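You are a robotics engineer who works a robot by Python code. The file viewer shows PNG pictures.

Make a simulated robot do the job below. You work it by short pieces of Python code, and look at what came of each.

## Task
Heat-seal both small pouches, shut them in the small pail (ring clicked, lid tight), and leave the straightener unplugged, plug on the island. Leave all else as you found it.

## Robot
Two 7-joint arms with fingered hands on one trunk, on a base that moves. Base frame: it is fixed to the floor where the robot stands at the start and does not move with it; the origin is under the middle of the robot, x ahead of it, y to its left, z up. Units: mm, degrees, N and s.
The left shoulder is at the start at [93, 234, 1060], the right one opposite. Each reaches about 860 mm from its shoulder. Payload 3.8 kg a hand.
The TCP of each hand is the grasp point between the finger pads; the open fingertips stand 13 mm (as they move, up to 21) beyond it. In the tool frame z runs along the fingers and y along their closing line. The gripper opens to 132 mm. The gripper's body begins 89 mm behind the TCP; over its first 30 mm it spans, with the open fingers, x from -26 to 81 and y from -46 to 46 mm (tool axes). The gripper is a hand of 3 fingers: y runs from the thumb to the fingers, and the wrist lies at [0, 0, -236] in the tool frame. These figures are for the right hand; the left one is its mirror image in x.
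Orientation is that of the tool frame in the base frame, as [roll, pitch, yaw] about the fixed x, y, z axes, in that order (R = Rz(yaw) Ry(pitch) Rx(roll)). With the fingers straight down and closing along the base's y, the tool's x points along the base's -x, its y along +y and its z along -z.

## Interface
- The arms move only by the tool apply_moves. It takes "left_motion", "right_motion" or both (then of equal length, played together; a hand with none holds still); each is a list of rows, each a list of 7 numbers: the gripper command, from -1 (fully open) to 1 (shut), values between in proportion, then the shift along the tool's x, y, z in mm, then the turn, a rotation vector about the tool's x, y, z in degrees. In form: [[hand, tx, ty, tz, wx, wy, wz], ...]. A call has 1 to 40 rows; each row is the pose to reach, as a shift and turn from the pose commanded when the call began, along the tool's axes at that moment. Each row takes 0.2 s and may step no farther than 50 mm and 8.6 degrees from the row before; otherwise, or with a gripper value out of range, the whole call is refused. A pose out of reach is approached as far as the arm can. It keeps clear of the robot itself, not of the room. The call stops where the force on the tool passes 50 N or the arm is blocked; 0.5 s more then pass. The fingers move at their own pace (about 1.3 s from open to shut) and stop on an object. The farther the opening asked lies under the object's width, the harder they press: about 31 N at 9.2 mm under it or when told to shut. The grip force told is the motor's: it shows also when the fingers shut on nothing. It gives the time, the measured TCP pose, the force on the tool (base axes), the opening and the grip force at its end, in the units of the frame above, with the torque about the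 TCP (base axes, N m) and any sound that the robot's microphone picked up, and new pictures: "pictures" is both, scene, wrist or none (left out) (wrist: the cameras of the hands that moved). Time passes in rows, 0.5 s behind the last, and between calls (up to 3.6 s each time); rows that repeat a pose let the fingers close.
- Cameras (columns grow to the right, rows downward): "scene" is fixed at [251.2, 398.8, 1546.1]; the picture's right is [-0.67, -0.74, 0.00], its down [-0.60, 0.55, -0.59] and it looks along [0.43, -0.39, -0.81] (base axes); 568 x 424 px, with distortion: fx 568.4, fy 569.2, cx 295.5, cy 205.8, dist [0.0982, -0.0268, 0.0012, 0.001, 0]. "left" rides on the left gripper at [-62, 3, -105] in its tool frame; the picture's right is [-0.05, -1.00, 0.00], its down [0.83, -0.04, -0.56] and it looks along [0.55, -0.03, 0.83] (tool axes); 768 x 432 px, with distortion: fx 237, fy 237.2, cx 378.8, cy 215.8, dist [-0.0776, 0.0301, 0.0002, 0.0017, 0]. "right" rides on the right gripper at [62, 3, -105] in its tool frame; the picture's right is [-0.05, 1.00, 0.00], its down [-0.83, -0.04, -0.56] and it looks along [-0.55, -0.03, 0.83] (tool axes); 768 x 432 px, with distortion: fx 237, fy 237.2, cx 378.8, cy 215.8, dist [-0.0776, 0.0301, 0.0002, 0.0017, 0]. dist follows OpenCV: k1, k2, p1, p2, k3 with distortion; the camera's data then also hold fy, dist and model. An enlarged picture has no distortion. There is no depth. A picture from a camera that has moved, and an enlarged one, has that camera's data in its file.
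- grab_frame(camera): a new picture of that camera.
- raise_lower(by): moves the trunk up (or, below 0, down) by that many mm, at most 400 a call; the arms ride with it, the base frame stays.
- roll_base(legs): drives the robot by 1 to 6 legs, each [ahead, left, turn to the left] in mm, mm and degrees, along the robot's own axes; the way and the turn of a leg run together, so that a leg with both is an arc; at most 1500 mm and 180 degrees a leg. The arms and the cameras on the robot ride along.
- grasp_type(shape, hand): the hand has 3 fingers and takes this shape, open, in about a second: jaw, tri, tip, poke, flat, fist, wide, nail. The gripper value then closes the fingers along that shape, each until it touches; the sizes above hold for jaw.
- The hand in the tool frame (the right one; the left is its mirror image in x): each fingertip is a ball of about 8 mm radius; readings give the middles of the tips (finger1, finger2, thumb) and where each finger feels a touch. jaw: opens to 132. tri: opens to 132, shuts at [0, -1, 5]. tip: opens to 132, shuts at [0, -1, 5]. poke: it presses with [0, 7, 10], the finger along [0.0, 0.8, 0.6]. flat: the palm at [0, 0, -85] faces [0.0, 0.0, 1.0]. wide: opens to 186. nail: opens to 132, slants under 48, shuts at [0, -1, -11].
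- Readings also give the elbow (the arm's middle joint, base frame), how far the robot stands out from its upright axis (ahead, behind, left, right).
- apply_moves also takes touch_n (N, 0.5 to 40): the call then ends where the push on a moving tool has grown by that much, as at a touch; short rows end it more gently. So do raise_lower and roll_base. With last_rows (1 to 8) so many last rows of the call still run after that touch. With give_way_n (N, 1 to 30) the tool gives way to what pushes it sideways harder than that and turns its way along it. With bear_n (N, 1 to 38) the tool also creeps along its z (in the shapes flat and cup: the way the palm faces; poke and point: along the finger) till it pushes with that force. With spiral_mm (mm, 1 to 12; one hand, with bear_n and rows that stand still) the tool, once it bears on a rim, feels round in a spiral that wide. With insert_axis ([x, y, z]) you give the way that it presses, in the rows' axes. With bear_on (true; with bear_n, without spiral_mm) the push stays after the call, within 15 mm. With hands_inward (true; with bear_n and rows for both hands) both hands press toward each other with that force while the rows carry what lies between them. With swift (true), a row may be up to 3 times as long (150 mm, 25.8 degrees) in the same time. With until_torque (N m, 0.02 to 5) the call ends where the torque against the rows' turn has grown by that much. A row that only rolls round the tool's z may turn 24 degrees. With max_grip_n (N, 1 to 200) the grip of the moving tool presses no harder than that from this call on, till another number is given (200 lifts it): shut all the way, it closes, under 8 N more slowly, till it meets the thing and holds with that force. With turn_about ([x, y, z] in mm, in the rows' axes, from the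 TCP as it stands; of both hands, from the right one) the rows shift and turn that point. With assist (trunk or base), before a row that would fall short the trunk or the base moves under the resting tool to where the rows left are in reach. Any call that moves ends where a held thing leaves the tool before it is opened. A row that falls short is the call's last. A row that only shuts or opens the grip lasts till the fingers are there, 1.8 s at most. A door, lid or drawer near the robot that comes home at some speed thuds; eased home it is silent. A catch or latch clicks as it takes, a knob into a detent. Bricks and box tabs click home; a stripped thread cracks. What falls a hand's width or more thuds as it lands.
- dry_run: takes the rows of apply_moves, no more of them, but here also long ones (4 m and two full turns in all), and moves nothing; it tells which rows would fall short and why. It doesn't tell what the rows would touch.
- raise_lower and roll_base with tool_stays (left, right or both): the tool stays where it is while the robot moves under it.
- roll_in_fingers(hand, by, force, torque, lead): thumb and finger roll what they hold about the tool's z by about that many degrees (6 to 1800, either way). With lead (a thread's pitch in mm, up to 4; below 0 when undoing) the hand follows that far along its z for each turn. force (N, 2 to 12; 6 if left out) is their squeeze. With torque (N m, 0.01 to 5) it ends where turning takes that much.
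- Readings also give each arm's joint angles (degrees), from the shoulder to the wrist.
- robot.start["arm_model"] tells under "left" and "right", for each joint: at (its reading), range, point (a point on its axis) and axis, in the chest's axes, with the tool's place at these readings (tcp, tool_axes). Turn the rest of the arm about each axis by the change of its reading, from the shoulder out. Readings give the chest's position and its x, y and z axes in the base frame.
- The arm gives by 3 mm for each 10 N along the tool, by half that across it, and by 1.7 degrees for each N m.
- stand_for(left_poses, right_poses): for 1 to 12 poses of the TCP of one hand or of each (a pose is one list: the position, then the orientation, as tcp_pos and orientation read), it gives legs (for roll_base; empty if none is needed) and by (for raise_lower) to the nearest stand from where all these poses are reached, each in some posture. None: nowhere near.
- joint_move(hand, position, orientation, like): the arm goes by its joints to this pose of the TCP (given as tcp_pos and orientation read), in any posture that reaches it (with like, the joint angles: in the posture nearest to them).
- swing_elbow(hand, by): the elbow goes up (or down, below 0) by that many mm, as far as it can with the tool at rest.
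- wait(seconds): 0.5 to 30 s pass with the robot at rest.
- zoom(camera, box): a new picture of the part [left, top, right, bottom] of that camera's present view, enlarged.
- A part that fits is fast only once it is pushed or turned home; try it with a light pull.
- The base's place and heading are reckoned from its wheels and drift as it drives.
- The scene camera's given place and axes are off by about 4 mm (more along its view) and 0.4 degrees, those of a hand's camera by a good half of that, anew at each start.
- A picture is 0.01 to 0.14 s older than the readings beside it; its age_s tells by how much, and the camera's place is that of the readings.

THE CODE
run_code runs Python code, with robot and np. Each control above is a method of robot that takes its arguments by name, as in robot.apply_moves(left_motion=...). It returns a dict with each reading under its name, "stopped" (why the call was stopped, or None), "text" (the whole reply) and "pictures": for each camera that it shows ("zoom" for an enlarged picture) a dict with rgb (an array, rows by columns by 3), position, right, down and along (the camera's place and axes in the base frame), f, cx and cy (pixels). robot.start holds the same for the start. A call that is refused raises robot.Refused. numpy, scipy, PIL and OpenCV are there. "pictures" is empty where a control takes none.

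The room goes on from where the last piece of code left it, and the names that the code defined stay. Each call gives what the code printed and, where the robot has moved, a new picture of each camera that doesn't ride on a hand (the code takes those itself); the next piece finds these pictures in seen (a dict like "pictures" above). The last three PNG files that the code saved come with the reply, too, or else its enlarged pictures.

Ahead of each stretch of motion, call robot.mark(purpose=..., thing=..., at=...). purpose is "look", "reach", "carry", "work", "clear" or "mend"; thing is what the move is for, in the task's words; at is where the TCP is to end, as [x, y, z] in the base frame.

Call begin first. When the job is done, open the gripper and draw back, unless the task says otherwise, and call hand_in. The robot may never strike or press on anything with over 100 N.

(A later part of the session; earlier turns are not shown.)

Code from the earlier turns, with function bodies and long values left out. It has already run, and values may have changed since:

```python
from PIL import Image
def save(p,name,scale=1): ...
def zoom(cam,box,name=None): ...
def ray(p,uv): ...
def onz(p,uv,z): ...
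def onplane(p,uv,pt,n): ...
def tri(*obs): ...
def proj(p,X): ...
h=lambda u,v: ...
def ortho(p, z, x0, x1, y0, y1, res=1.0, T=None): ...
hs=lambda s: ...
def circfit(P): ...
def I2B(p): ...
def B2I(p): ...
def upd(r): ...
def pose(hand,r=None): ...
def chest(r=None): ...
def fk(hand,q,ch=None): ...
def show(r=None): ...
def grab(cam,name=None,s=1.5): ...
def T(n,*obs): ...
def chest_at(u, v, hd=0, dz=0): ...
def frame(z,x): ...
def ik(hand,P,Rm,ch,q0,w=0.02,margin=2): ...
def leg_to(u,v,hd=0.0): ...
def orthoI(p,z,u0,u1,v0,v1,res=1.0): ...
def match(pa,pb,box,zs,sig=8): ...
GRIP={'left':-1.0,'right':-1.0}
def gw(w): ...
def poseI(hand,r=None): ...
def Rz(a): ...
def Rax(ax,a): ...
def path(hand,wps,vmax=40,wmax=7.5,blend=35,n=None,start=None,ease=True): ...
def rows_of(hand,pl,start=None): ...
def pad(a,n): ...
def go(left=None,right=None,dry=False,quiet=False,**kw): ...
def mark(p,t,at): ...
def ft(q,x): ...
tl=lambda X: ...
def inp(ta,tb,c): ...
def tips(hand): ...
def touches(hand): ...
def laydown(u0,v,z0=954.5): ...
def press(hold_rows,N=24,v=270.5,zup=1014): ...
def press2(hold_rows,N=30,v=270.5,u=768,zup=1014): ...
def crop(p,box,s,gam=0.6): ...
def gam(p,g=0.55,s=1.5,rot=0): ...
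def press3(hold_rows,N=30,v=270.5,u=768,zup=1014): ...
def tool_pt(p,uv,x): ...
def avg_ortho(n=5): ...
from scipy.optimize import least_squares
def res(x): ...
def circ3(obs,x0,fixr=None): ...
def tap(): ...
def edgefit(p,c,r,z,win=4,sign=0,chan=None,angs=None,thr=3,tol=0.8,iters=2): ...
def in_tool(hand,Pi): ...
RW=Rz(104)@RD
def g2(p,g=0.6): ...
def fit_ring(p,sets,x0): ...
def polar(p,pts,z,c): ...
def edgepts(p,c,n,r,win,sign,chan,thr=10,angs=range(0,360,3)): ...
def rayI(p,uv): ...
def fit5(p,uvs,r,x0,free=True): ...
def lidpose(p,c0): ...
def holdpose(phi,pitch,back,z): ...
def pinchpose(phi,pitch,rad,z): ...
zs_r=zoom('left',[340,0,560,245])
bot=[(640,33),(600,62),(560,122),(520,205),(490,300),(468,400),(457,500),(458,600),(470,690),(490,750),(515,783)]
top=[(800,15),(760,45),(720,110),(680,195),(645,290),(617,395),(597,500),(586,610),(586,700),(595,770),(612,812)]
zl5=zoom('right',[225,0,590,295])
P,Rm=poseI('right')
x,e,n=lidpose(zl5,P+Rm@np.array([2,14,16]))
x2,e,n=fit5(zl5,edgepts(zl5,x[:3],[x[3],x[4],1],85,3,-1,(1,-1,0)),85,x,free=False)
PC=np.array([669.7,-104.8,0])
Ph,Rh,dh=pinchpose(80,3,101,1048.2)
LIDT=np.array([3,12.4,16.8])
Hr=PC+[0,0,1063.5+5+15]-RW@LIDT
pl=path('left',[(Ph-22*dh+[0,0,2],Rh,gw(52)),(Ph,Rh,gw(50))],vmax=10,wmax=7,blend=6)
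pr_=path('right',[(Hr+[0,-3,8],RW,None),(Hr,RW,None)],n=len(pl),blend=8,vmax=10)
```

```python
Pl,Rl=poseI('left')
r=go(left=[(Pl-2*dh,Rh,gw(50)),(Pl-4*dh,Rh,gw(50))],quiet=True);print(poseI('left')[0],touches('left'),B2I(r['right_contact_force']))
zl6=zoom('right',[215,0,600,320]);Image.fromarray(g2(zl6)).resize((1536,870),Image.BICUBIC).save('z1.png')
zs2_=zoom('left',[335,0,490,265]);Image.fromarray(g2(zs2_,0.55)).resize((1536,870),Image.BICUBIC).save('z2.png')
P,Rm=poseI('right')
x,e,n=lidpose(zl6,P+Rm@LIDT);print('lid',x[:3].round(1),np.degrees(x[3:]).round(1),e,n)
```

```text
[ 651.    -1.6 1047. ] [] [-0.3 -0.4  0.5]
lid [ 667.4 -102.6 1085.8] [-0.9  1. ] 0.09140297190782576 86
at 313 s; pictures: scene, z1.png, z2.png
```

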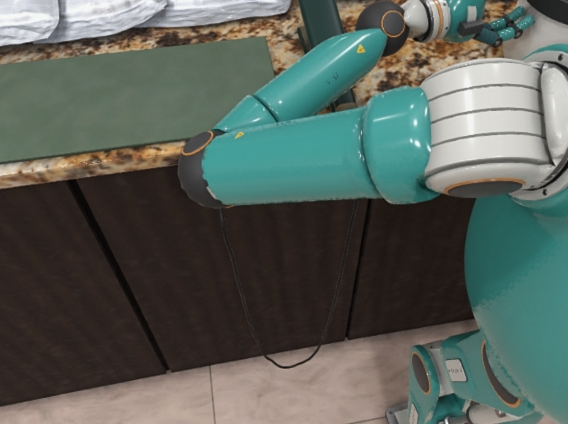

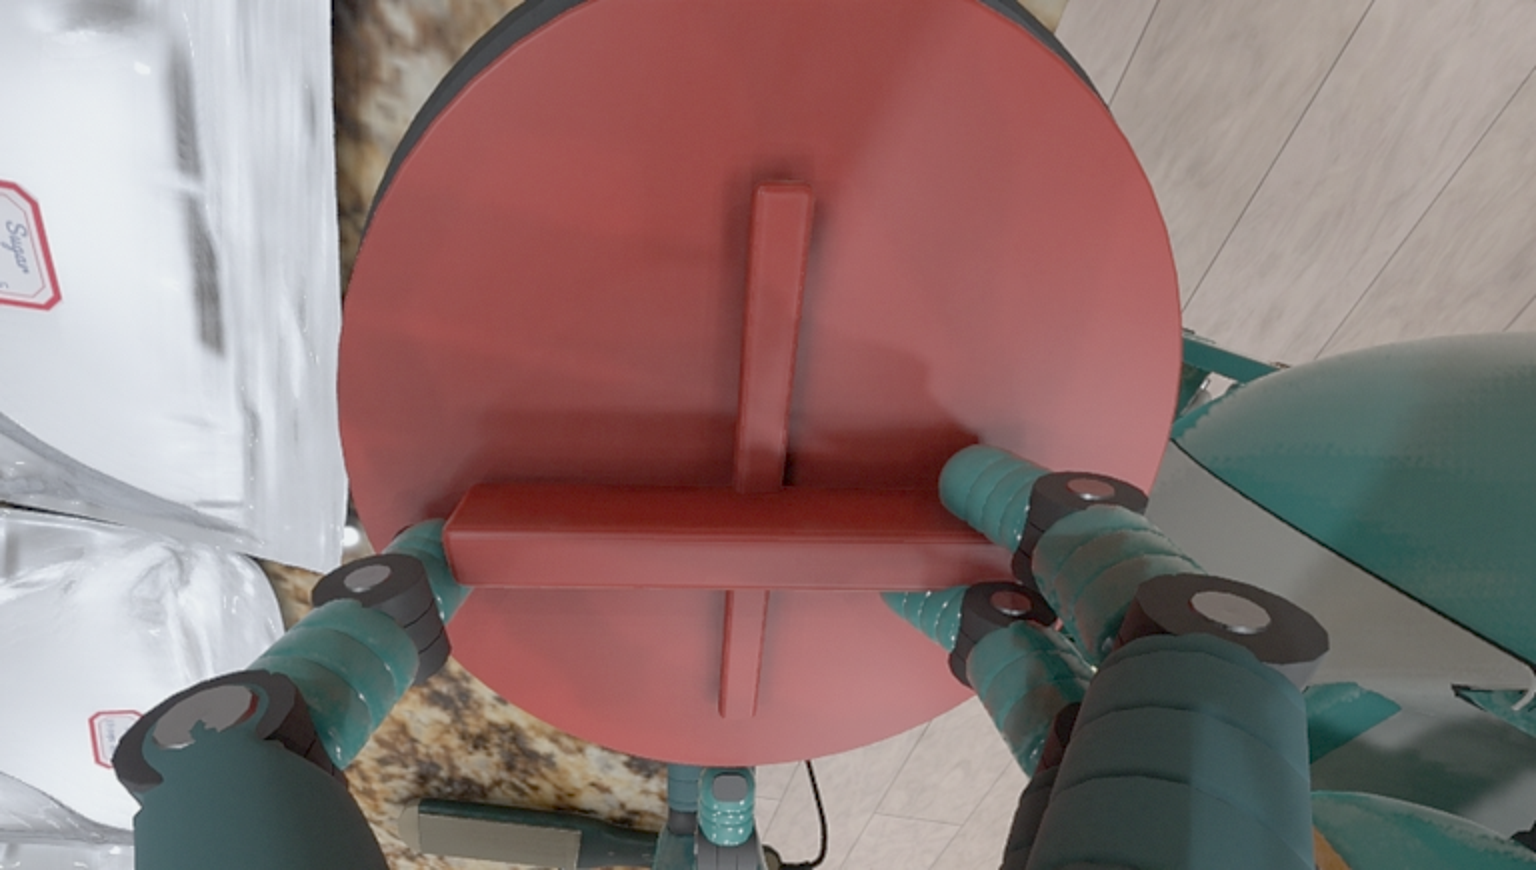

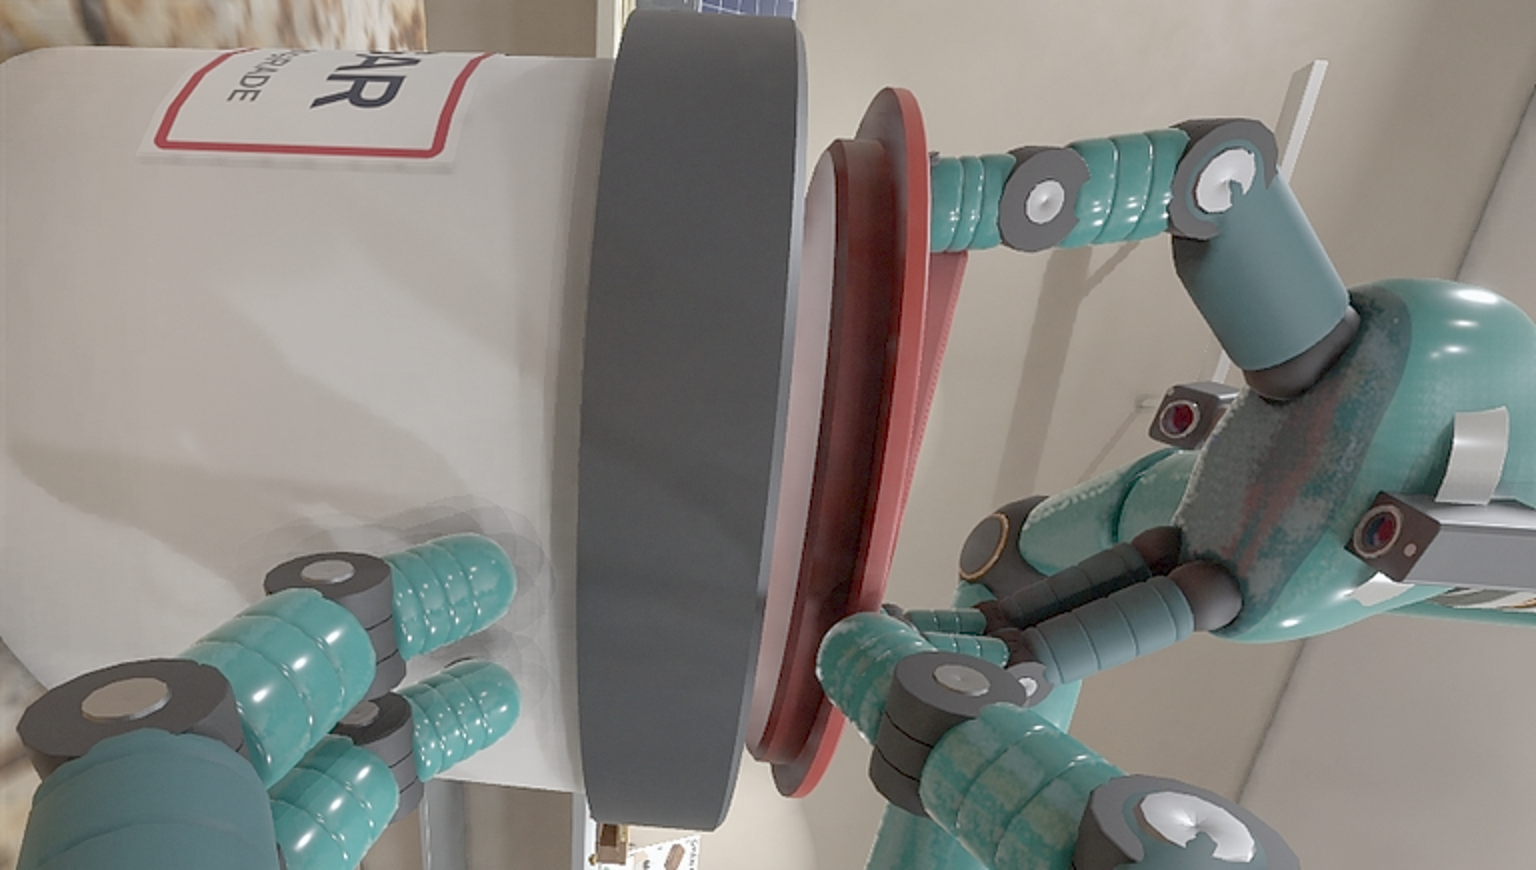

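```python
def tang(p,a,b,rad):
    o,d1=rayI(p,h(*a));_,d2=rayI(p,h(*b));a1=np.arctan2(d1[1],d1[0]);a2=np.arctan2(d2[1],d2[0]);hw=abs(a1-a2)/2;m=(a1+a2)/2
    D=rad/np.sin(hw);return (o[:2]+D*np.array([np.cos(m),np.sin(m)])).round(1),round(D,1)
print('ring',tang(zs2_,(720,14),(660,826),95.2),'flange',tang(zs2_,(897,87),(795,798),85),'plug r74',tang(zs2_,(860,139),(760,757),74))
x,e,n=fit5(zl6,[h(*uv) for uv in [(370,220),(392,160),(420,105),(470,48),(520,5),(1020,3),(1070,58),(1108,105)]],95.2,[669,-105,1061.8,0,0],free=False);print('ring by right',x[:3].round(1),e)
Q=np.array([B2I(onz(zl6,h(*uv),1061.8)) for uv in [(370,220),(392,160),(420,105),(470,48),(520,5),(1020,3),(1070,58),(1108,105)]])
s=least_squares(lambda c:np.linalg.norm(Q[:,:2]-c,axis=1)-95.2,[669,-105]);print(s.x,s.fun.round(1))
P,Rm=poseI('right');print(P,P+Rm@LIDT)
```

```text
ring (array([ 668.8, -104.2]), np.float64(217.8)) flange (array([717.5, 327.1]), np.float64(216.3)) plug r74 (array([716.2, 322.8]), np.float64(211.8))
ring by right [ 666.7 -102.7 1060.5] 0.08117526459268731
[ 666.7 -102.1] [-0.5 -0.1  0.5  0.1  0.   0.1 -0.4  0.1]
[ 681.1  -97.7 1100.5] [ 669.7 -103.6 1083.7]
at 313 s; pictures: none, as the robot has not moved
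```

```python
o=B2I(zs2_['position']);print('flange',2*o[:2]-np.array([717.5,327.1]),'plug',2*o[:2]-np.array([716.2,322.8]))
mark('carry','lid, into the ring',[680.6,-98,1088])
P,Rm=poseI('right');Tq=np.array([P[0]-0.4,P[1]-0.2,0])
r=go(right=[(Tq+[0,0,z_],RW,GRIP['right']) for z_ in (1098,1095,1092,1089,1086,1083,1080)],touch_n=4)
zs3_=zoom('left',[335,0,490,265]);Image.fromarray(g2(zs3_,0.55)).resize((1536,870),Image.BICUBIC).save('z2.png')
```

```text
flange [ 669.5 -102.7] plug [670.8 -98.4]
t 315.0 stopped: stopped in row 6 (right hand): the force on the tool changed by as much as was asked; the commanded pose now lies on the row's line, as far along as the tool got
left I [ 651.3   -1.6 1047.2] x [-0.99, -0.17, 0.0] y [-0.01, 0.06, -1.0] z [0.17, -0.98, -0.06] F [-0.5 -0.2 -0.2] T [0.01, -0.01, 0.01] w 49.6 g 0.0 q [34.2, 53.5, -38.1, 127.8, -72.2, 23.1, -46.1] elb [ 459.   482.1 1008.7]
right I [ 680.4  -98.6 1089.2] x [0.24, -0.97, -0.01] y [-0.97, -0.24, 0.0] z [-0.0, 0.0, -1.0] F [ 1.7 -1.3 -0.8] T [0.02, 0.2, -0.01] w 87.4 g 12.1 q [99.9, 55.9, -63.7, 110.6, 106.8, -98.4, -115.1] elb [ 595.1 -383.  1276.5]
base [292.3   9.3] 0.6 trunk [-480.0, 2.0]
   right_touch : [[7.4, 57.2, 0.8], [-7.1, 53.3, 4.7], [0.3, -48.4, 3.7]]
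   right joints allow a turn about the tool's z of : [330.0, -60.0]
   stopped in row 6 (right hand) : the force on the tool changed by as much as was asked; the commanded pose now lies on the row's line, as far along as the tool got
at 315 s; pictures: scene, z2.png
```

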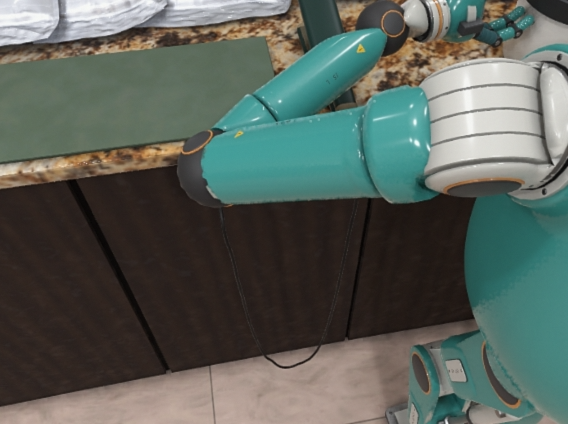

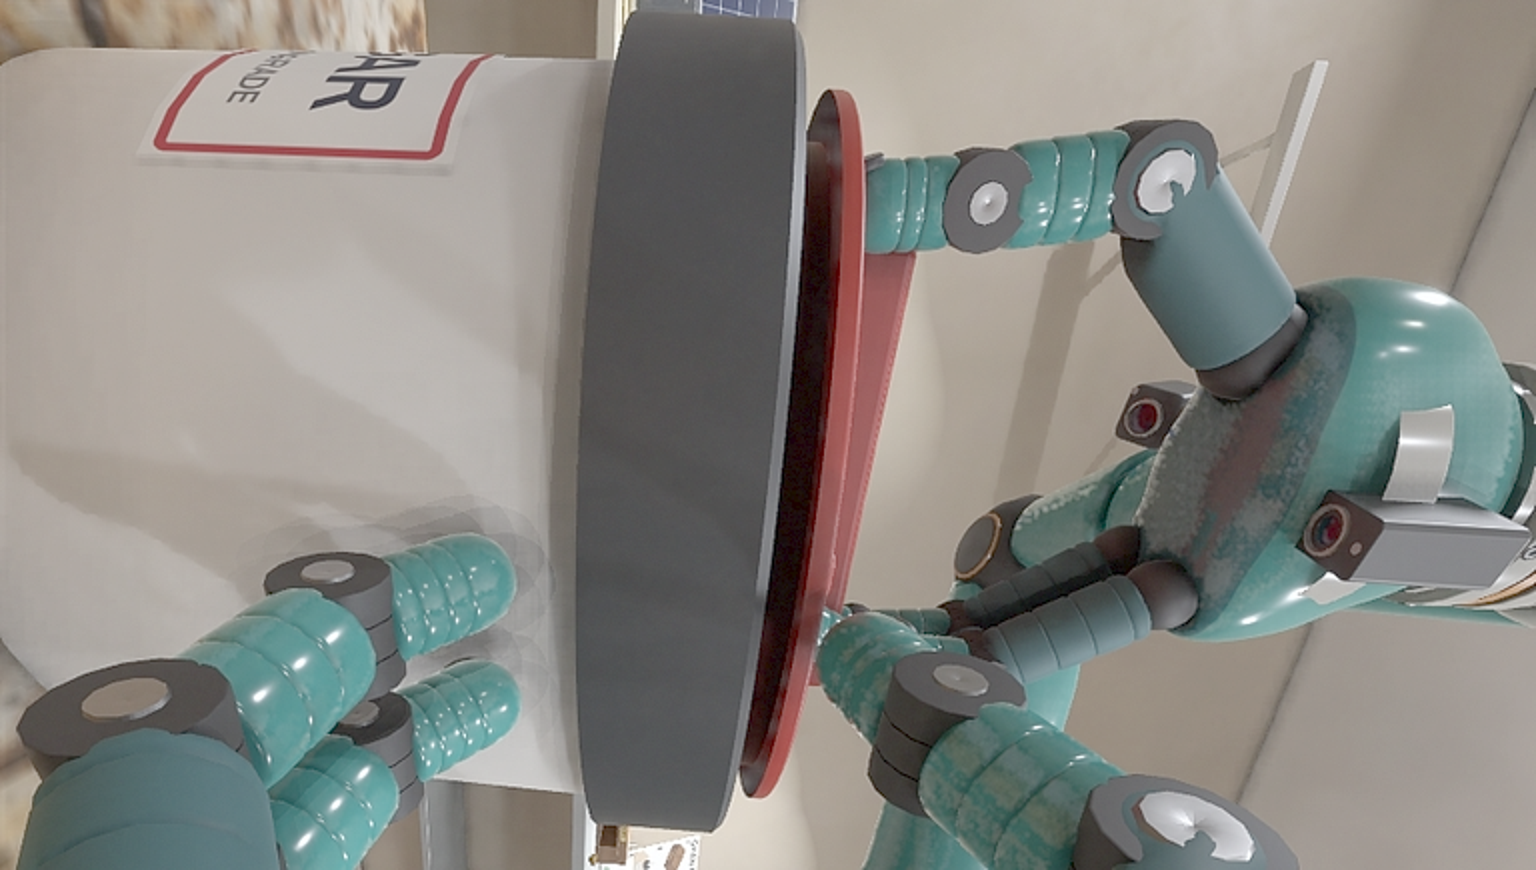

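```python
PC=np.array([669.2,-104.5,0]);Ph,Rh,dh=pinchpose(80,3,99.8,1048.2)
mark('reach','small pail, to hold it by its ring',Ph)
r=go(left=[(Ph-2.5*dh,Rh,gw(46)),(Ph,Rh,gw(39)),(Ph,Rh,gw(30)),(Ph,Rh,gw(16))])
print(tips('left'),touches('left'),[round(float(np.hypot(*(t[:2]-PC[:2]))),1) for t in tips('left')])
zs4_=zoom('left',[335,0,490,265]);Image.fromarray(g2(zs4_,0.55)).resize((1536,870),Image.BICUBIC).save('z2.png')
```

```text
t 321.3 stopped: None
left I [ 649.9   -6.8 1049.7] x [-0.99, -0.17, 0.0] y [-0.01, 0.06, -1.0] z [0.17, -0.98, -0.06] F [0.5 1.7 0.5] T [0.04, 0.03, -0.01] w 33.1 g 30.4 q [35.1, 53.3, -39.0, 127.8, -73.3, 22.3, -44.9] elb [ 458.6  478.5 1013.5]
right I [ 680.4  -98.6 1089.1] x [0.24, -0.97, -0.01] y [-0.97, -0.24, 0.0] z [-0.0, 0.0, -1.0] F [ 1.   0.4 -1.1] T [0.04, 0.12, 0.05] w 87.4 g 10.8 q [99.9, 55.9, -63.7, 110.6, 106.8, -98.4, -115.1] elb [ 595.1 -383.  1276.5]
base [292.3   9.3] 0.6 trunk [-480.0, 2.0]
   left_mean force : [0.11, 0.52, 0.43]
   left_touch : [[-11.5, 17.3, 6.0], [11.2, 17.0, 6.5], [0.5, -27.3, 13.3]]
   right_mean force : [0.39, -0.67, 0.14]
   right_touch : [[6.7, 56.8, 1.2], [-7.3, 52.9, 5.1], [1.4, -47.8, 4.3]]
   left joints allow a turn about the tool's z of : [130.0, -350.0]
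[[ 662.5   -7.6 1027.5]
 [ 638.5  -11.8 1027.5]
 [ 651.   -11.6 1073.9]] [[662.1, -9.8, 1032.1], [639.8, -14.1, 1032.4], [651.9, -21.4, 1076.2]] [97.1, 97.6, 94.7]
at 321 s; pictures: scene, z2.png
```

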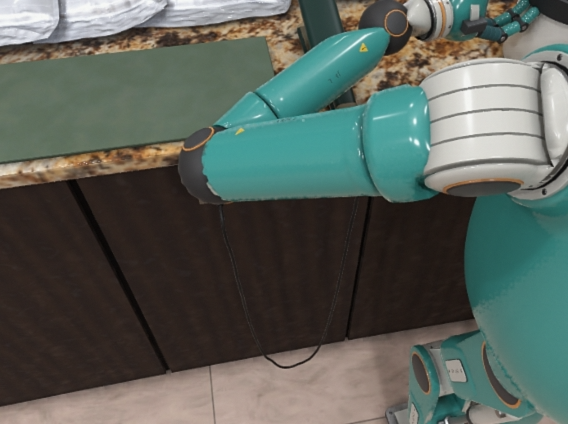

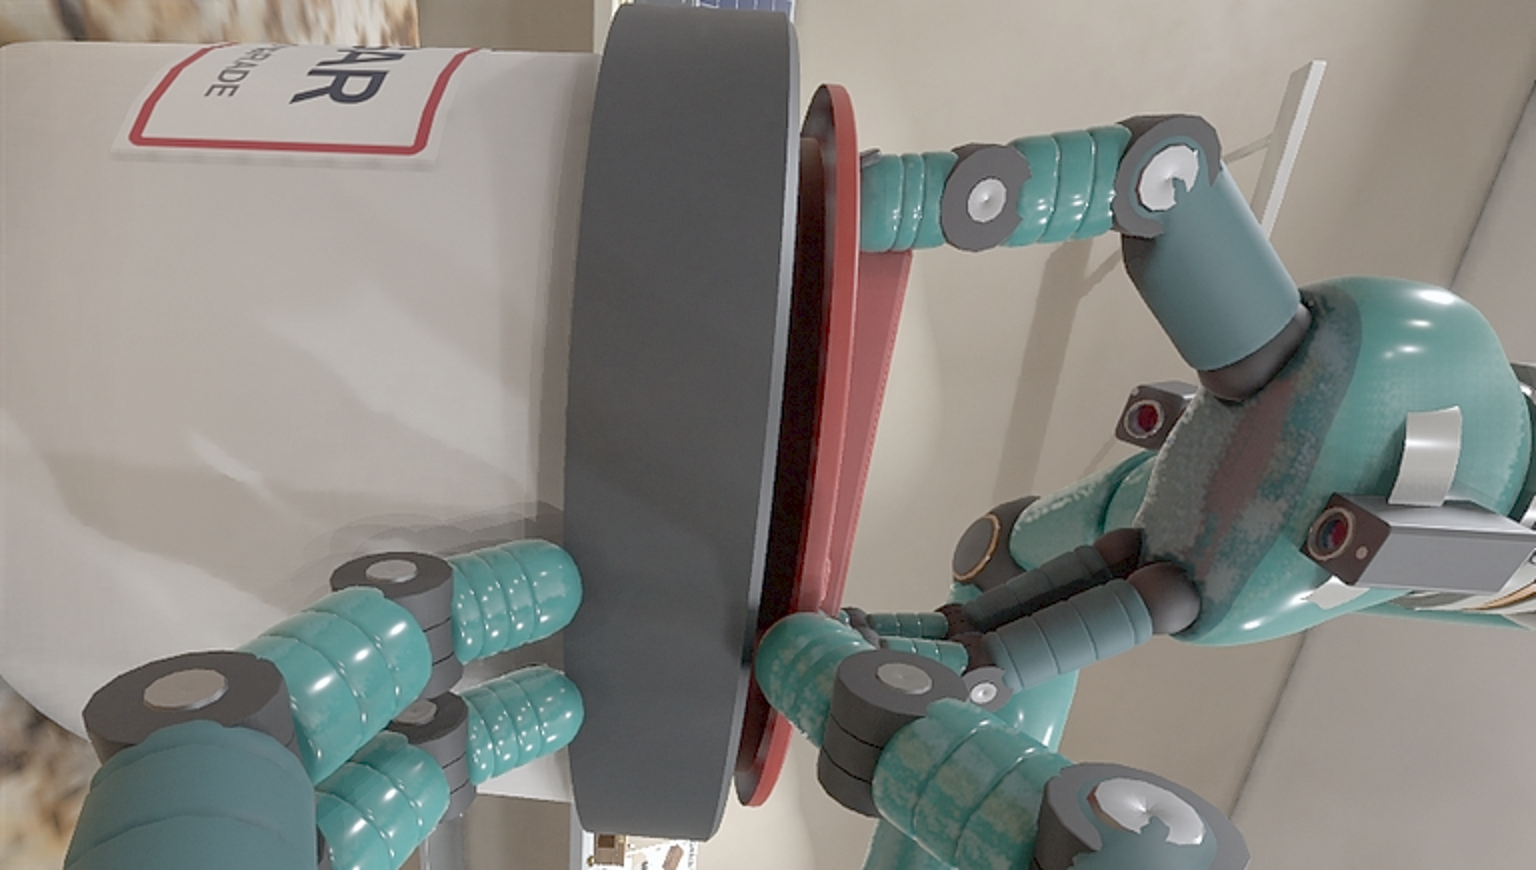

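```python
Ph,Rh,dh=pinchpose(80,0,101,1048.2)
mark('mend','small pail, hold it by its ring only',Ph)
Pl,Rl=poseI('left')
r=go(left=[(Pl,Rl,gw(38)),(Ph,Rh,gw(38)),(Ph,Rh,gw(34)),(Ph,Rh,gw(15))])
print(tips('left'),touches('left'),[round(float(np.hypot(*(t[:2]-PC[:2]))),1) for t in tips('left')])
zs4_=zoom('left',[335,0,490,265]);Image.fromarray(g2(zs4_,0.55)).resize((1536,870),Image.BICUBIC).save('z2.png')
```

```text
t 323.9 stopped: None
left I [ 653.2   -3.7 1047.4] x [-0.98, -0.18, 0.0] y [-0.0, -0.01, -1.0] z [0.18, -0.98, 0.01] F [-0.7  1.6 -0.4] T [0.03, 0.02, -0.02] w 29.3 g 5.1 q [30.3, 49.4, -35.5, 126.2, -69.1, 24.1, -52.7] elb [443.4 469.5 988.8]
right I [ 680.3  -98.6 1089.1] x [0.24, -0.97, -0.01] y [-0.97, -0.24, 0.0] z [-0.0, 0.0, -1.0] F [ 0.3 -1.1 -0.4] T [0.06, 0.15, 0.02] w 87.4 g 10.4 q [99.9, 56.0, -63.7, 110.6, 106.8, -98.4, -115.1] elb [ 595.1 -383.  1276.5]
base [292.3   9.3] 0.6 trunk [-480.0, 2.0]
   left_mean force : [0.53, 1.3, 0.29]
   left_touch : [[-11.8, 16.2, 7.1], [11.6, 17.4, 9.9], [0.0, -16.0, 8.5]]
   right_mean force : [-0.12, -0.87, 0.22]
   right_touch : [[6.7, 57.0, 0.8], [-7.2, 52.4, 5.5], [-0.3, -48.4, 4.3]]
   left joints allow a turn about the tool's z of : [120.0, -350.0]
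[[ 666.2   -6.2 1025. ]
 [ 642.2  -11.3 1025.8]
 [ 653.9   -7.9 1069.4]] [[666.1, -8.7, 1031.2], [643.5, -15.6, 1030.1], [654.7, -12.0, 1063.4]] [98.4, 97.0, 97.8]
at 324 s; pictures: scene, z2.png
```

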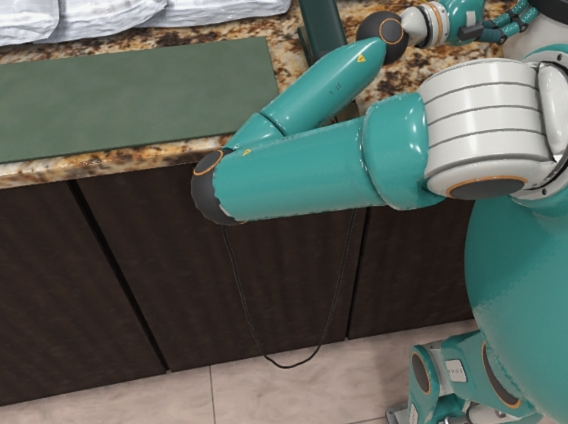

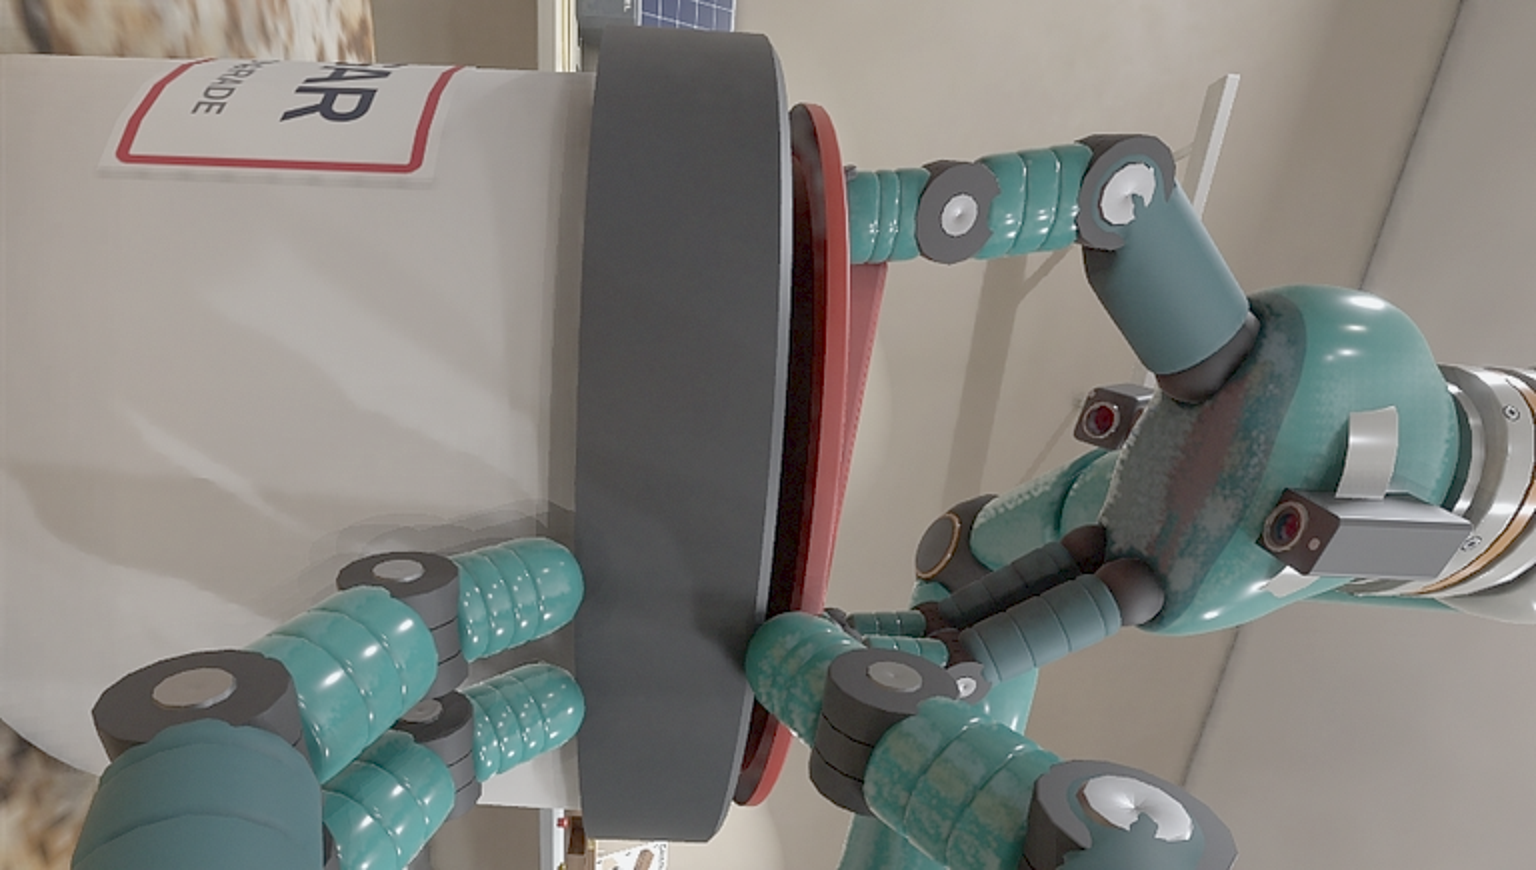

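```python
mark('work','lid, screw it tight',[658,-110,1084])
def yawR(): 
    Rm=poseI('right')[1];return np.degrees(np.arctan2(-Rm[1,0],-Rm[0,0]))
def screw(total,step,tq,bear=3,about=(3,12.3,0),g=None,first=True):
    g=GRIP['right'] if g is None else g
    angs=[];a=0
    while a<total-1e-6:
        s_=step*(0.5 if (len(angs)==0 and first) else 1);a=min(total,a+s_);angs.append(a)
    rows=[[g,0,0,0,0,0,a] for a in angs]
    kw=dict(right_motion=rows,turn_about=list(about),until_torque=tq)
    if bear: kw['bear_n']=bear
    y0=yawR();r=upd(robot.apply_moves(**kw));show();print('yaw',round(y0,1),'->',round(yawR(),1));return r
r=screw(100,12,0.4)
zs5_=zoom('left',[335,0,490,265]);Image.fromarray(g2(zs5_,0.55)).save('z2.png')
pR=grab('right','r.png',1)
```

```text
Traceback (most recent call last):
  File "code162", line 13, in <module>
    r=screw(100,12,0.4)
  File "code162", line 12, in screw
    y0=yawR();r=upd(robot.apply_moves(**kw));show();print('yaw',round(y0,1),'->',round(yawR(),1));return r
                    ~~~~~~~~~~~~~~~~~^^^^^^
Refused: row 2 steps farther than a row can; nothing moved
at 324 s; pictures: scene
```

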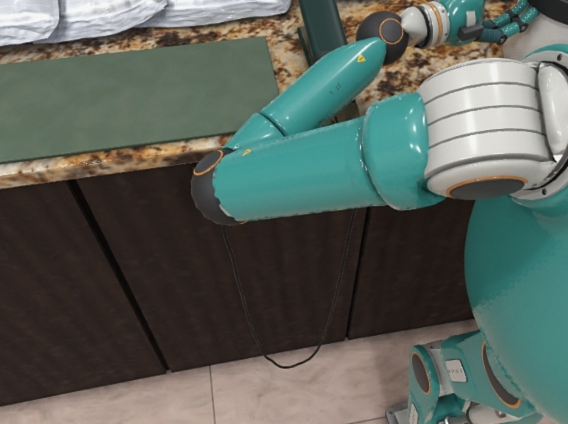

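```python
r=screw(105,8.4,0.4)
zs5_=zoom('left',[335,0,490,265]);Image.fromarray(g2(zs5_,0.55)).save('z2.png')
pR=grab('right','r.png',1)
```

```text
t 326.9 stopped: None
left I [ 653.3   -3.4 1047.4] x [-0.98, -0.18, 0.0] y [0.0, -0.01, -1.0] z [0.18, -0.98, 0.01] F [1.  2.4 0.2] T [-0.05, -0.01, 0.04] w 28.5 g 5.1 q [30.3, 49.4, -35.4, 126.2, -69.1, 24.2, -52.8] elb [444.8 466.7 984. ]
right I [ 670.1 -116.5 1087.6] x [-1.0, 0.02, -0.0] y [0.02, 1.0, 0.0] z [0.0, 0.0, -1.0] F [-1.8 -1.2  2.1] T [0.03, -0.04, 0.13] w 86.9 g 9.6 q [103.8, 61.5, -69.8, 114.4, 109.4, -93.4, -11.8] elb [ 578.3 -399.8 1293.1]
base [292.3   9.3] 0.6 trunk [-480.0, 2.0]
   left_touch : [[-11.1, 15.7, 7.4], [11.7, 16.1, 8.5], [-0.3, -15.8, 7.9]]
   right_touch : [[7.5, 56.7, 1.0], [-7.5, 52.1, 4.8], [0.5, -47.3, 3.9]]
   right joints allow a turn about the tool's z of : [190.0, -160.0]
yaw 104.0 -> -1.1
at 327 s; pictures: scene, z2.png, r.png
```

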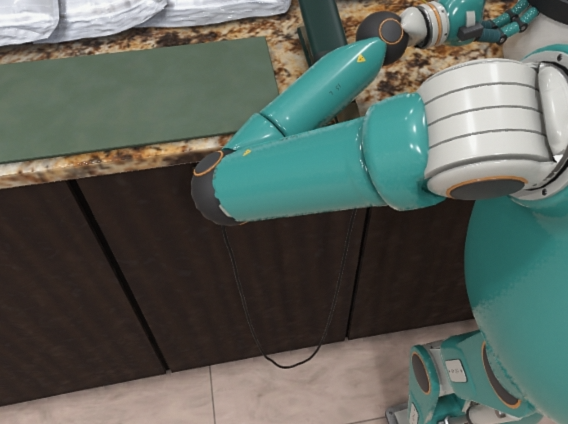

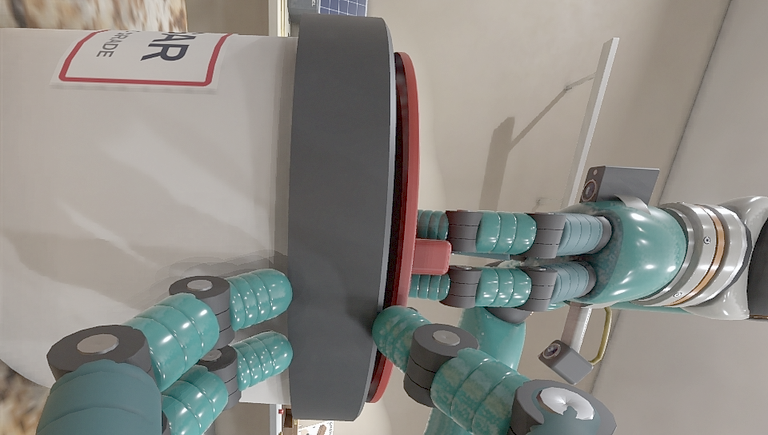

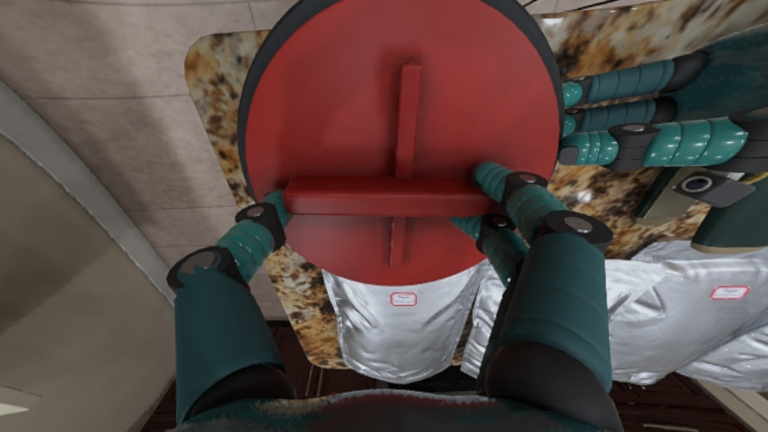

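```python
r=screw(180,8.4,0.35)
zs6_=zoom('left',[335,0,490,265]);Image.fromarray(g2(zs6_,0.55)).resize((1536,870),Image.BICUBIC).save('z2.png')
pR=grab('right','r.png',1)
```

```text
t 331.8 stopped: None
left I [ 653.    -3.8 1047.5] x [-0.98, -0.18, 0.0] y [-0.0, -0.01, -1.0] z [0.18, -0.98, 0.01] F [1.3 1.5 0.3] T [-0.03, -0.02, 0.02] w 28.5 g 5.3 q [30.3, 49.4, -35.5, 126.3, -69.2, 24.1, -52.7] elb [444.5 469.5 981.1]
right I [ 666.2  -91.2 1086. ] x [1.0, -0.02, -0.0] y [-0.02, -1.0, 0.01] z [-0.0, -0.01, -1.0] F [-0.4 -1.1  2.2] T [0.01, 0.05, 0.12] w 86.9 g 9.5 q [117.0, 59.1, -85.7, 113.8, 114.6, -83.5, 168.0] elb [ 571.6 -373.5 1344.5]
base [292.3   9.3] 0.6 trunk [-480.0, 2.0]
   left_touch : [[-12.5, 16.2, 6.4], [12.4, 16.3, 6.3], [0.9, -15.9, 8.1]]
   right_touch : [[7.7, 58.3, 1.0], [-7.2, 52.6, 5.1], [-0.5, -47.3, 3.5]]
   right joints allow a turn about the tool's z of : [40.0, -350.0]
yaw -1.1 -> 178.9
at 332 s; pictures: scene, z2.png, r.png
```

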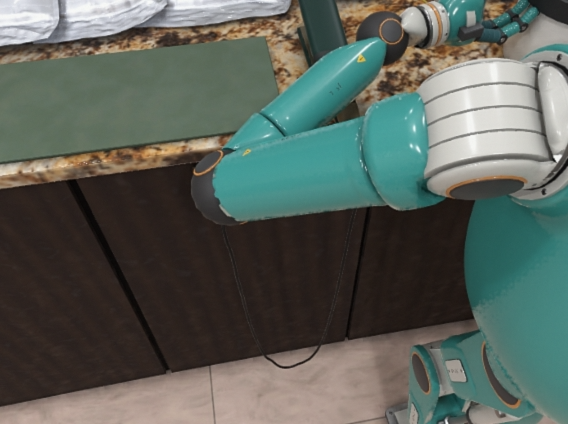

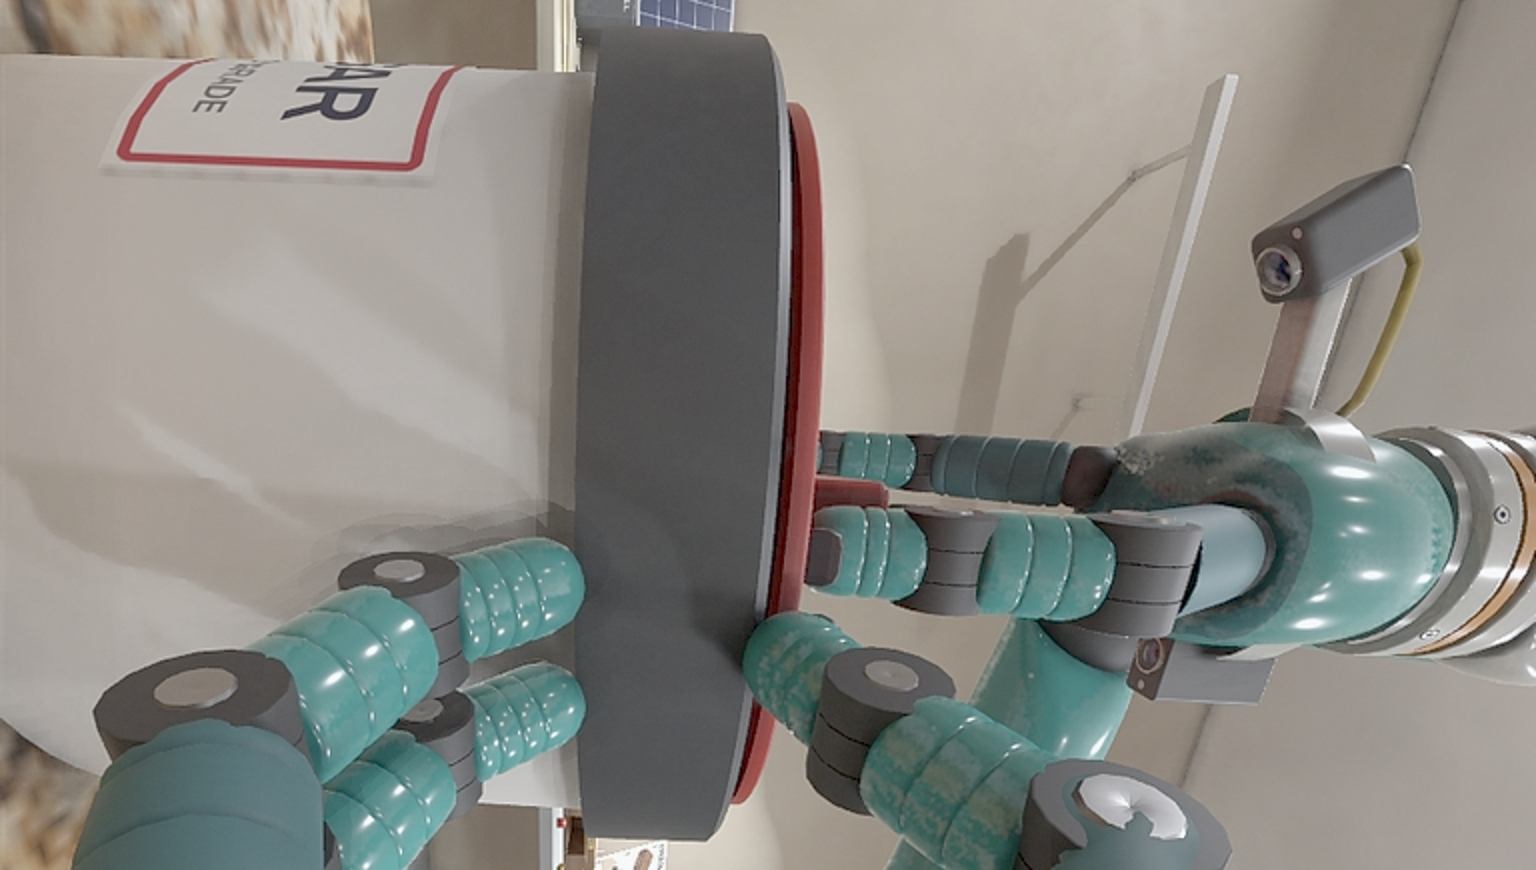

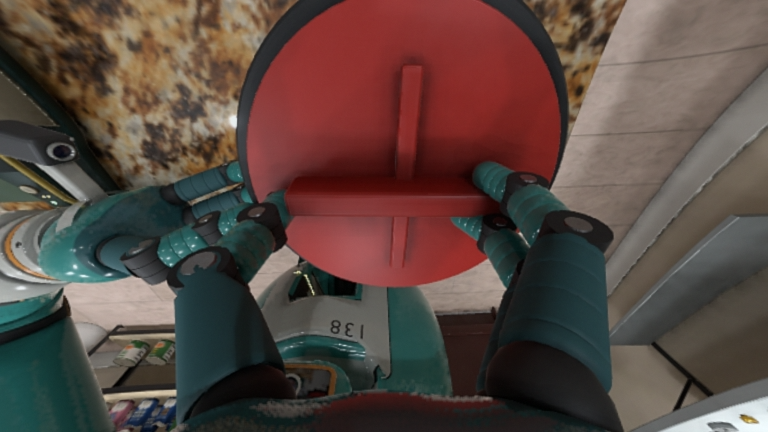

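```python
Ph,Rh,dh=pinchpose(80,2.5,98.6,1047.8)
mark('reach','small pail, firm hold on its ring',Ph)
Pl,Rl=poseI('left')
r=go(left=[(Pl,Rl,gw(35)),(Ph,Rh,gw(35)),(Ph,Rh,gw(33)),(Ph,Rh,gw(15))],max_grip_n=200)
print(tips('left'),touches('left'),[round(float(np.hypot(*(t[:2]-PC[:2]))),1) for t in tips('left')])
zs7_=zoom('left',[335,0,490,265]);Image.fromarray(g2(zs7_,0.55)).resize((1536,870),Image.BICUBIC).save('z2.png')
```

```text
t 334.6 stopped: None
left I [ 651.9   -5.8 1048.2] x [-0.98, -0.18, -0.0] y [-0.01, 0.05, -1.0] z [0.18, -0.98, -0.05] F [-0.4  5.6  0.2] T [0.05, 0.01, -0.02] w 28.6 g 31.3 q [34.7, 53.1, -39.3, 127.7, -73.6, 21.6, -45.4] elb [ 459.   481.5 1008.9]
right I [ 666.1  -91.3 1085.9] x [1.0, -0.02, 0.0] y [-0.02, -1.0, 0.01] z [-0.0, -0.01, -1.0] F [ 0.  -2.9  3.1] T [-0.02, 0.07, 0.07] w 87.0 g 10.2 q [116.9, 59.1, -85.6, 113.8, 114.6, -83.5, 167.8] elb [ 571.6 -373.5 1344.5]
base [292.3   9.3] 0.6 trunk [-480.0, 2.0]
   left_mean force : [2.2, 4.53, -0.05]
   left_touch : [[-12.6, 15.9, 5.0], [12.7, 16.5, 5.5], [0.0, -15.6, 6.2]]
   right_mean force : [-1.49, -2.29, 2.51]
   right_touch : [[7.4, 57.9, 0.9], [-7.0, 53.7, 5.3], [0.4, -46.5, 4.1]]
   left joints allow a turn about the tool's z of : [130.0, -350.0]
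[[ 664.4   -7.7 1027.1]
 [ 640.8  -10.4 1027.4]
 [ 652.8   -9.5 1068.9]] [[665.1, -7.7, 1032.1], [640.3, -12.7, 1031.4], [653.1, -12.6, 1063.5]] [96.9, 98.4, 96.4]
at 335 s; pictures: scene, z2.png
```

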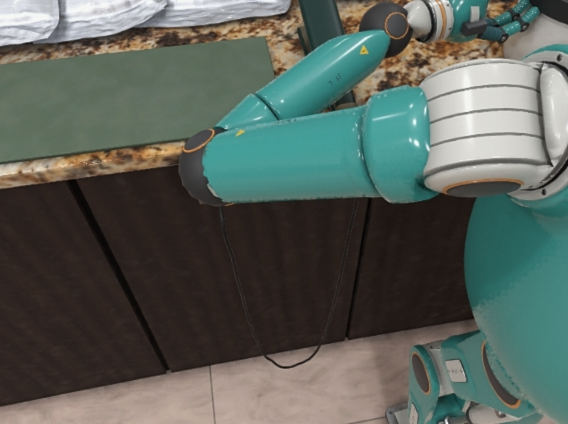

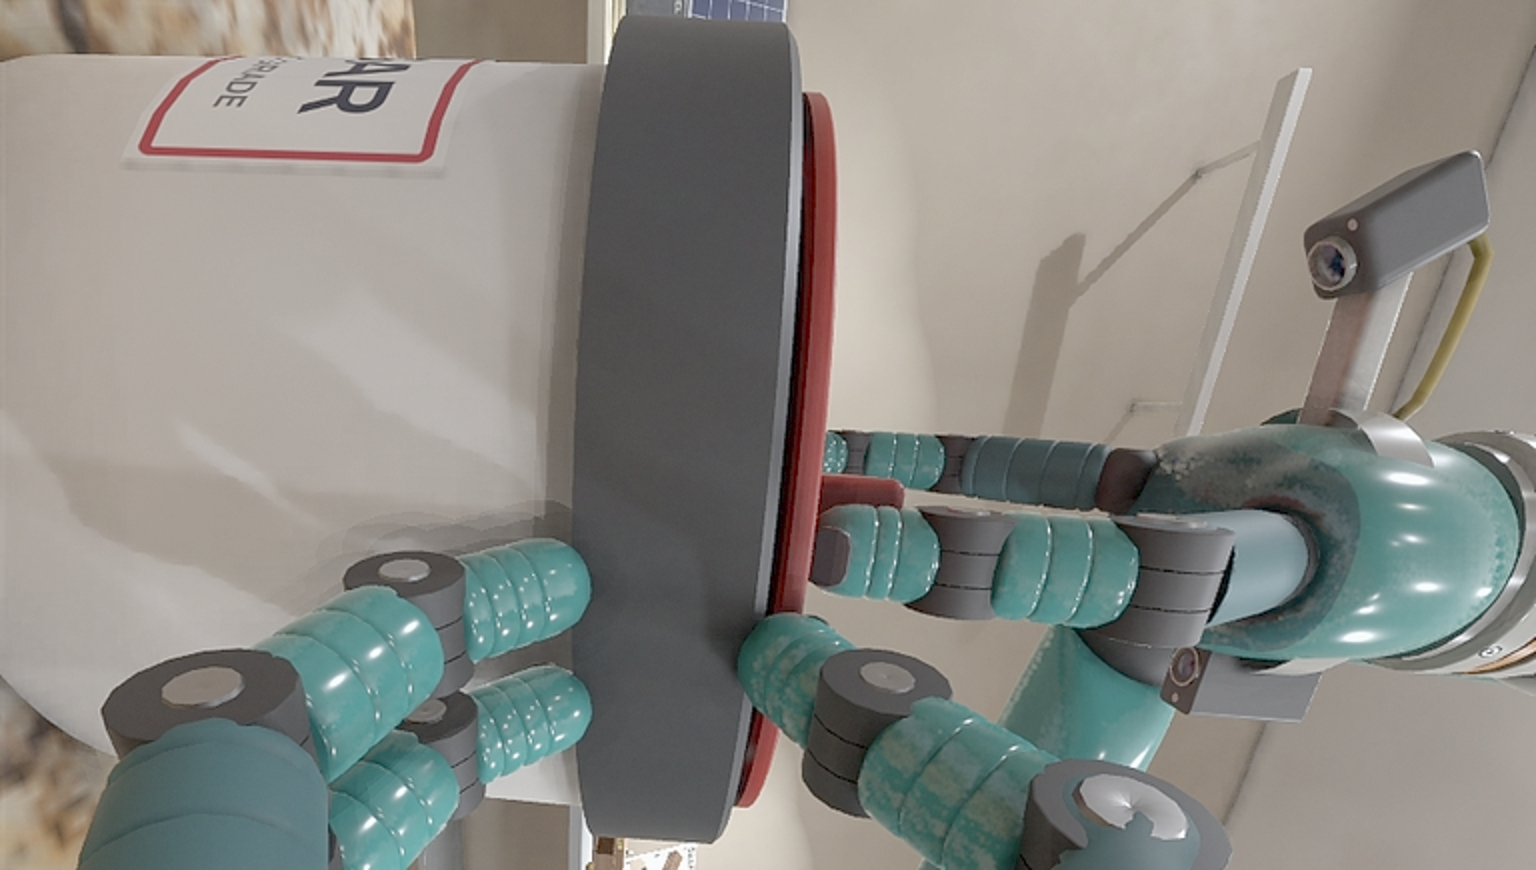

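```python
mark('clear','lid, free the fingers from its handle',poseI('right')[0])
Pr,Rr=poseI('right')
r=go(right=[(Pr+[0,0,0.8],Rr,gw(w)) for w in (92,98,104,104)],max_grip_n=200)
print(r['right_fingertips'],tips('left'))
zs8_=zoom('left',[335,0,490,265]);Image.fromarray(np.vstack([g2(zs7_,0.55),g2(zs8_,0.55)])).save('z2.png')
pR=grab('right','r.png',1)
```

```text
t 336.9 stopped: None
left I [ 651.7   -6.8 1046.3] x [-0.98, -0.18, 0.0] y [-0.01, 0.04, -1.0] z [0.18, -0.98, -0.05] F [ 0.1  1.4 -0.7] T [0.02, 0.0, -0.03] w 20.4 g 9.6 q [34.8, 52.9, -39.4, 127.6, -73.8, 21.5, -45.3] elb [ 458.7  476.2 1007.6]
right I [ 665.9  -90.9 1086.2] x [1.0, -0.02, -0.0] y [-0.02, -1.0, -0.0] z [-0.0, 0.0, -1.0] F [0.9 1.4 0.1] T [0.22, 0.14, -0.05] w 105.1 g 0.0 q [116.7, 59.3, -85.4, 113.8, 114.9, -83.3, 167.7] elb [ 572.7 -372.9 1343. ]
base [292.3   9.3] 0.6 trunk [-480.0, 2.0]
   left_mean force : [0.37, 1.02, -0.15]
   left_touch : [[-11.6, 14.7, 13.5], [10.9, 15.3, 13.1], [0.1, -17.3, 12.9]]
   right_mean force : [1.09, 1.17, -0.07]
   right_touch : [[7.4, 65.2, -0.7], [-7.1, 62.3, 5.9], None]
   right joints allow a turn about the tool's z of : [40.0, -350.0]
[[11.5, 65.4, 4.4], [-12.6, 56.6, 6.3], [-0.6, -60.6, 3.1]] [[ 664.5   -8.8 1028.2]
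 [ 640.   -12.6 1028.5]
 [ 652.3  -10.3 1062.8]]
at 337 s; pictures: scene, z2.png, r.png
```

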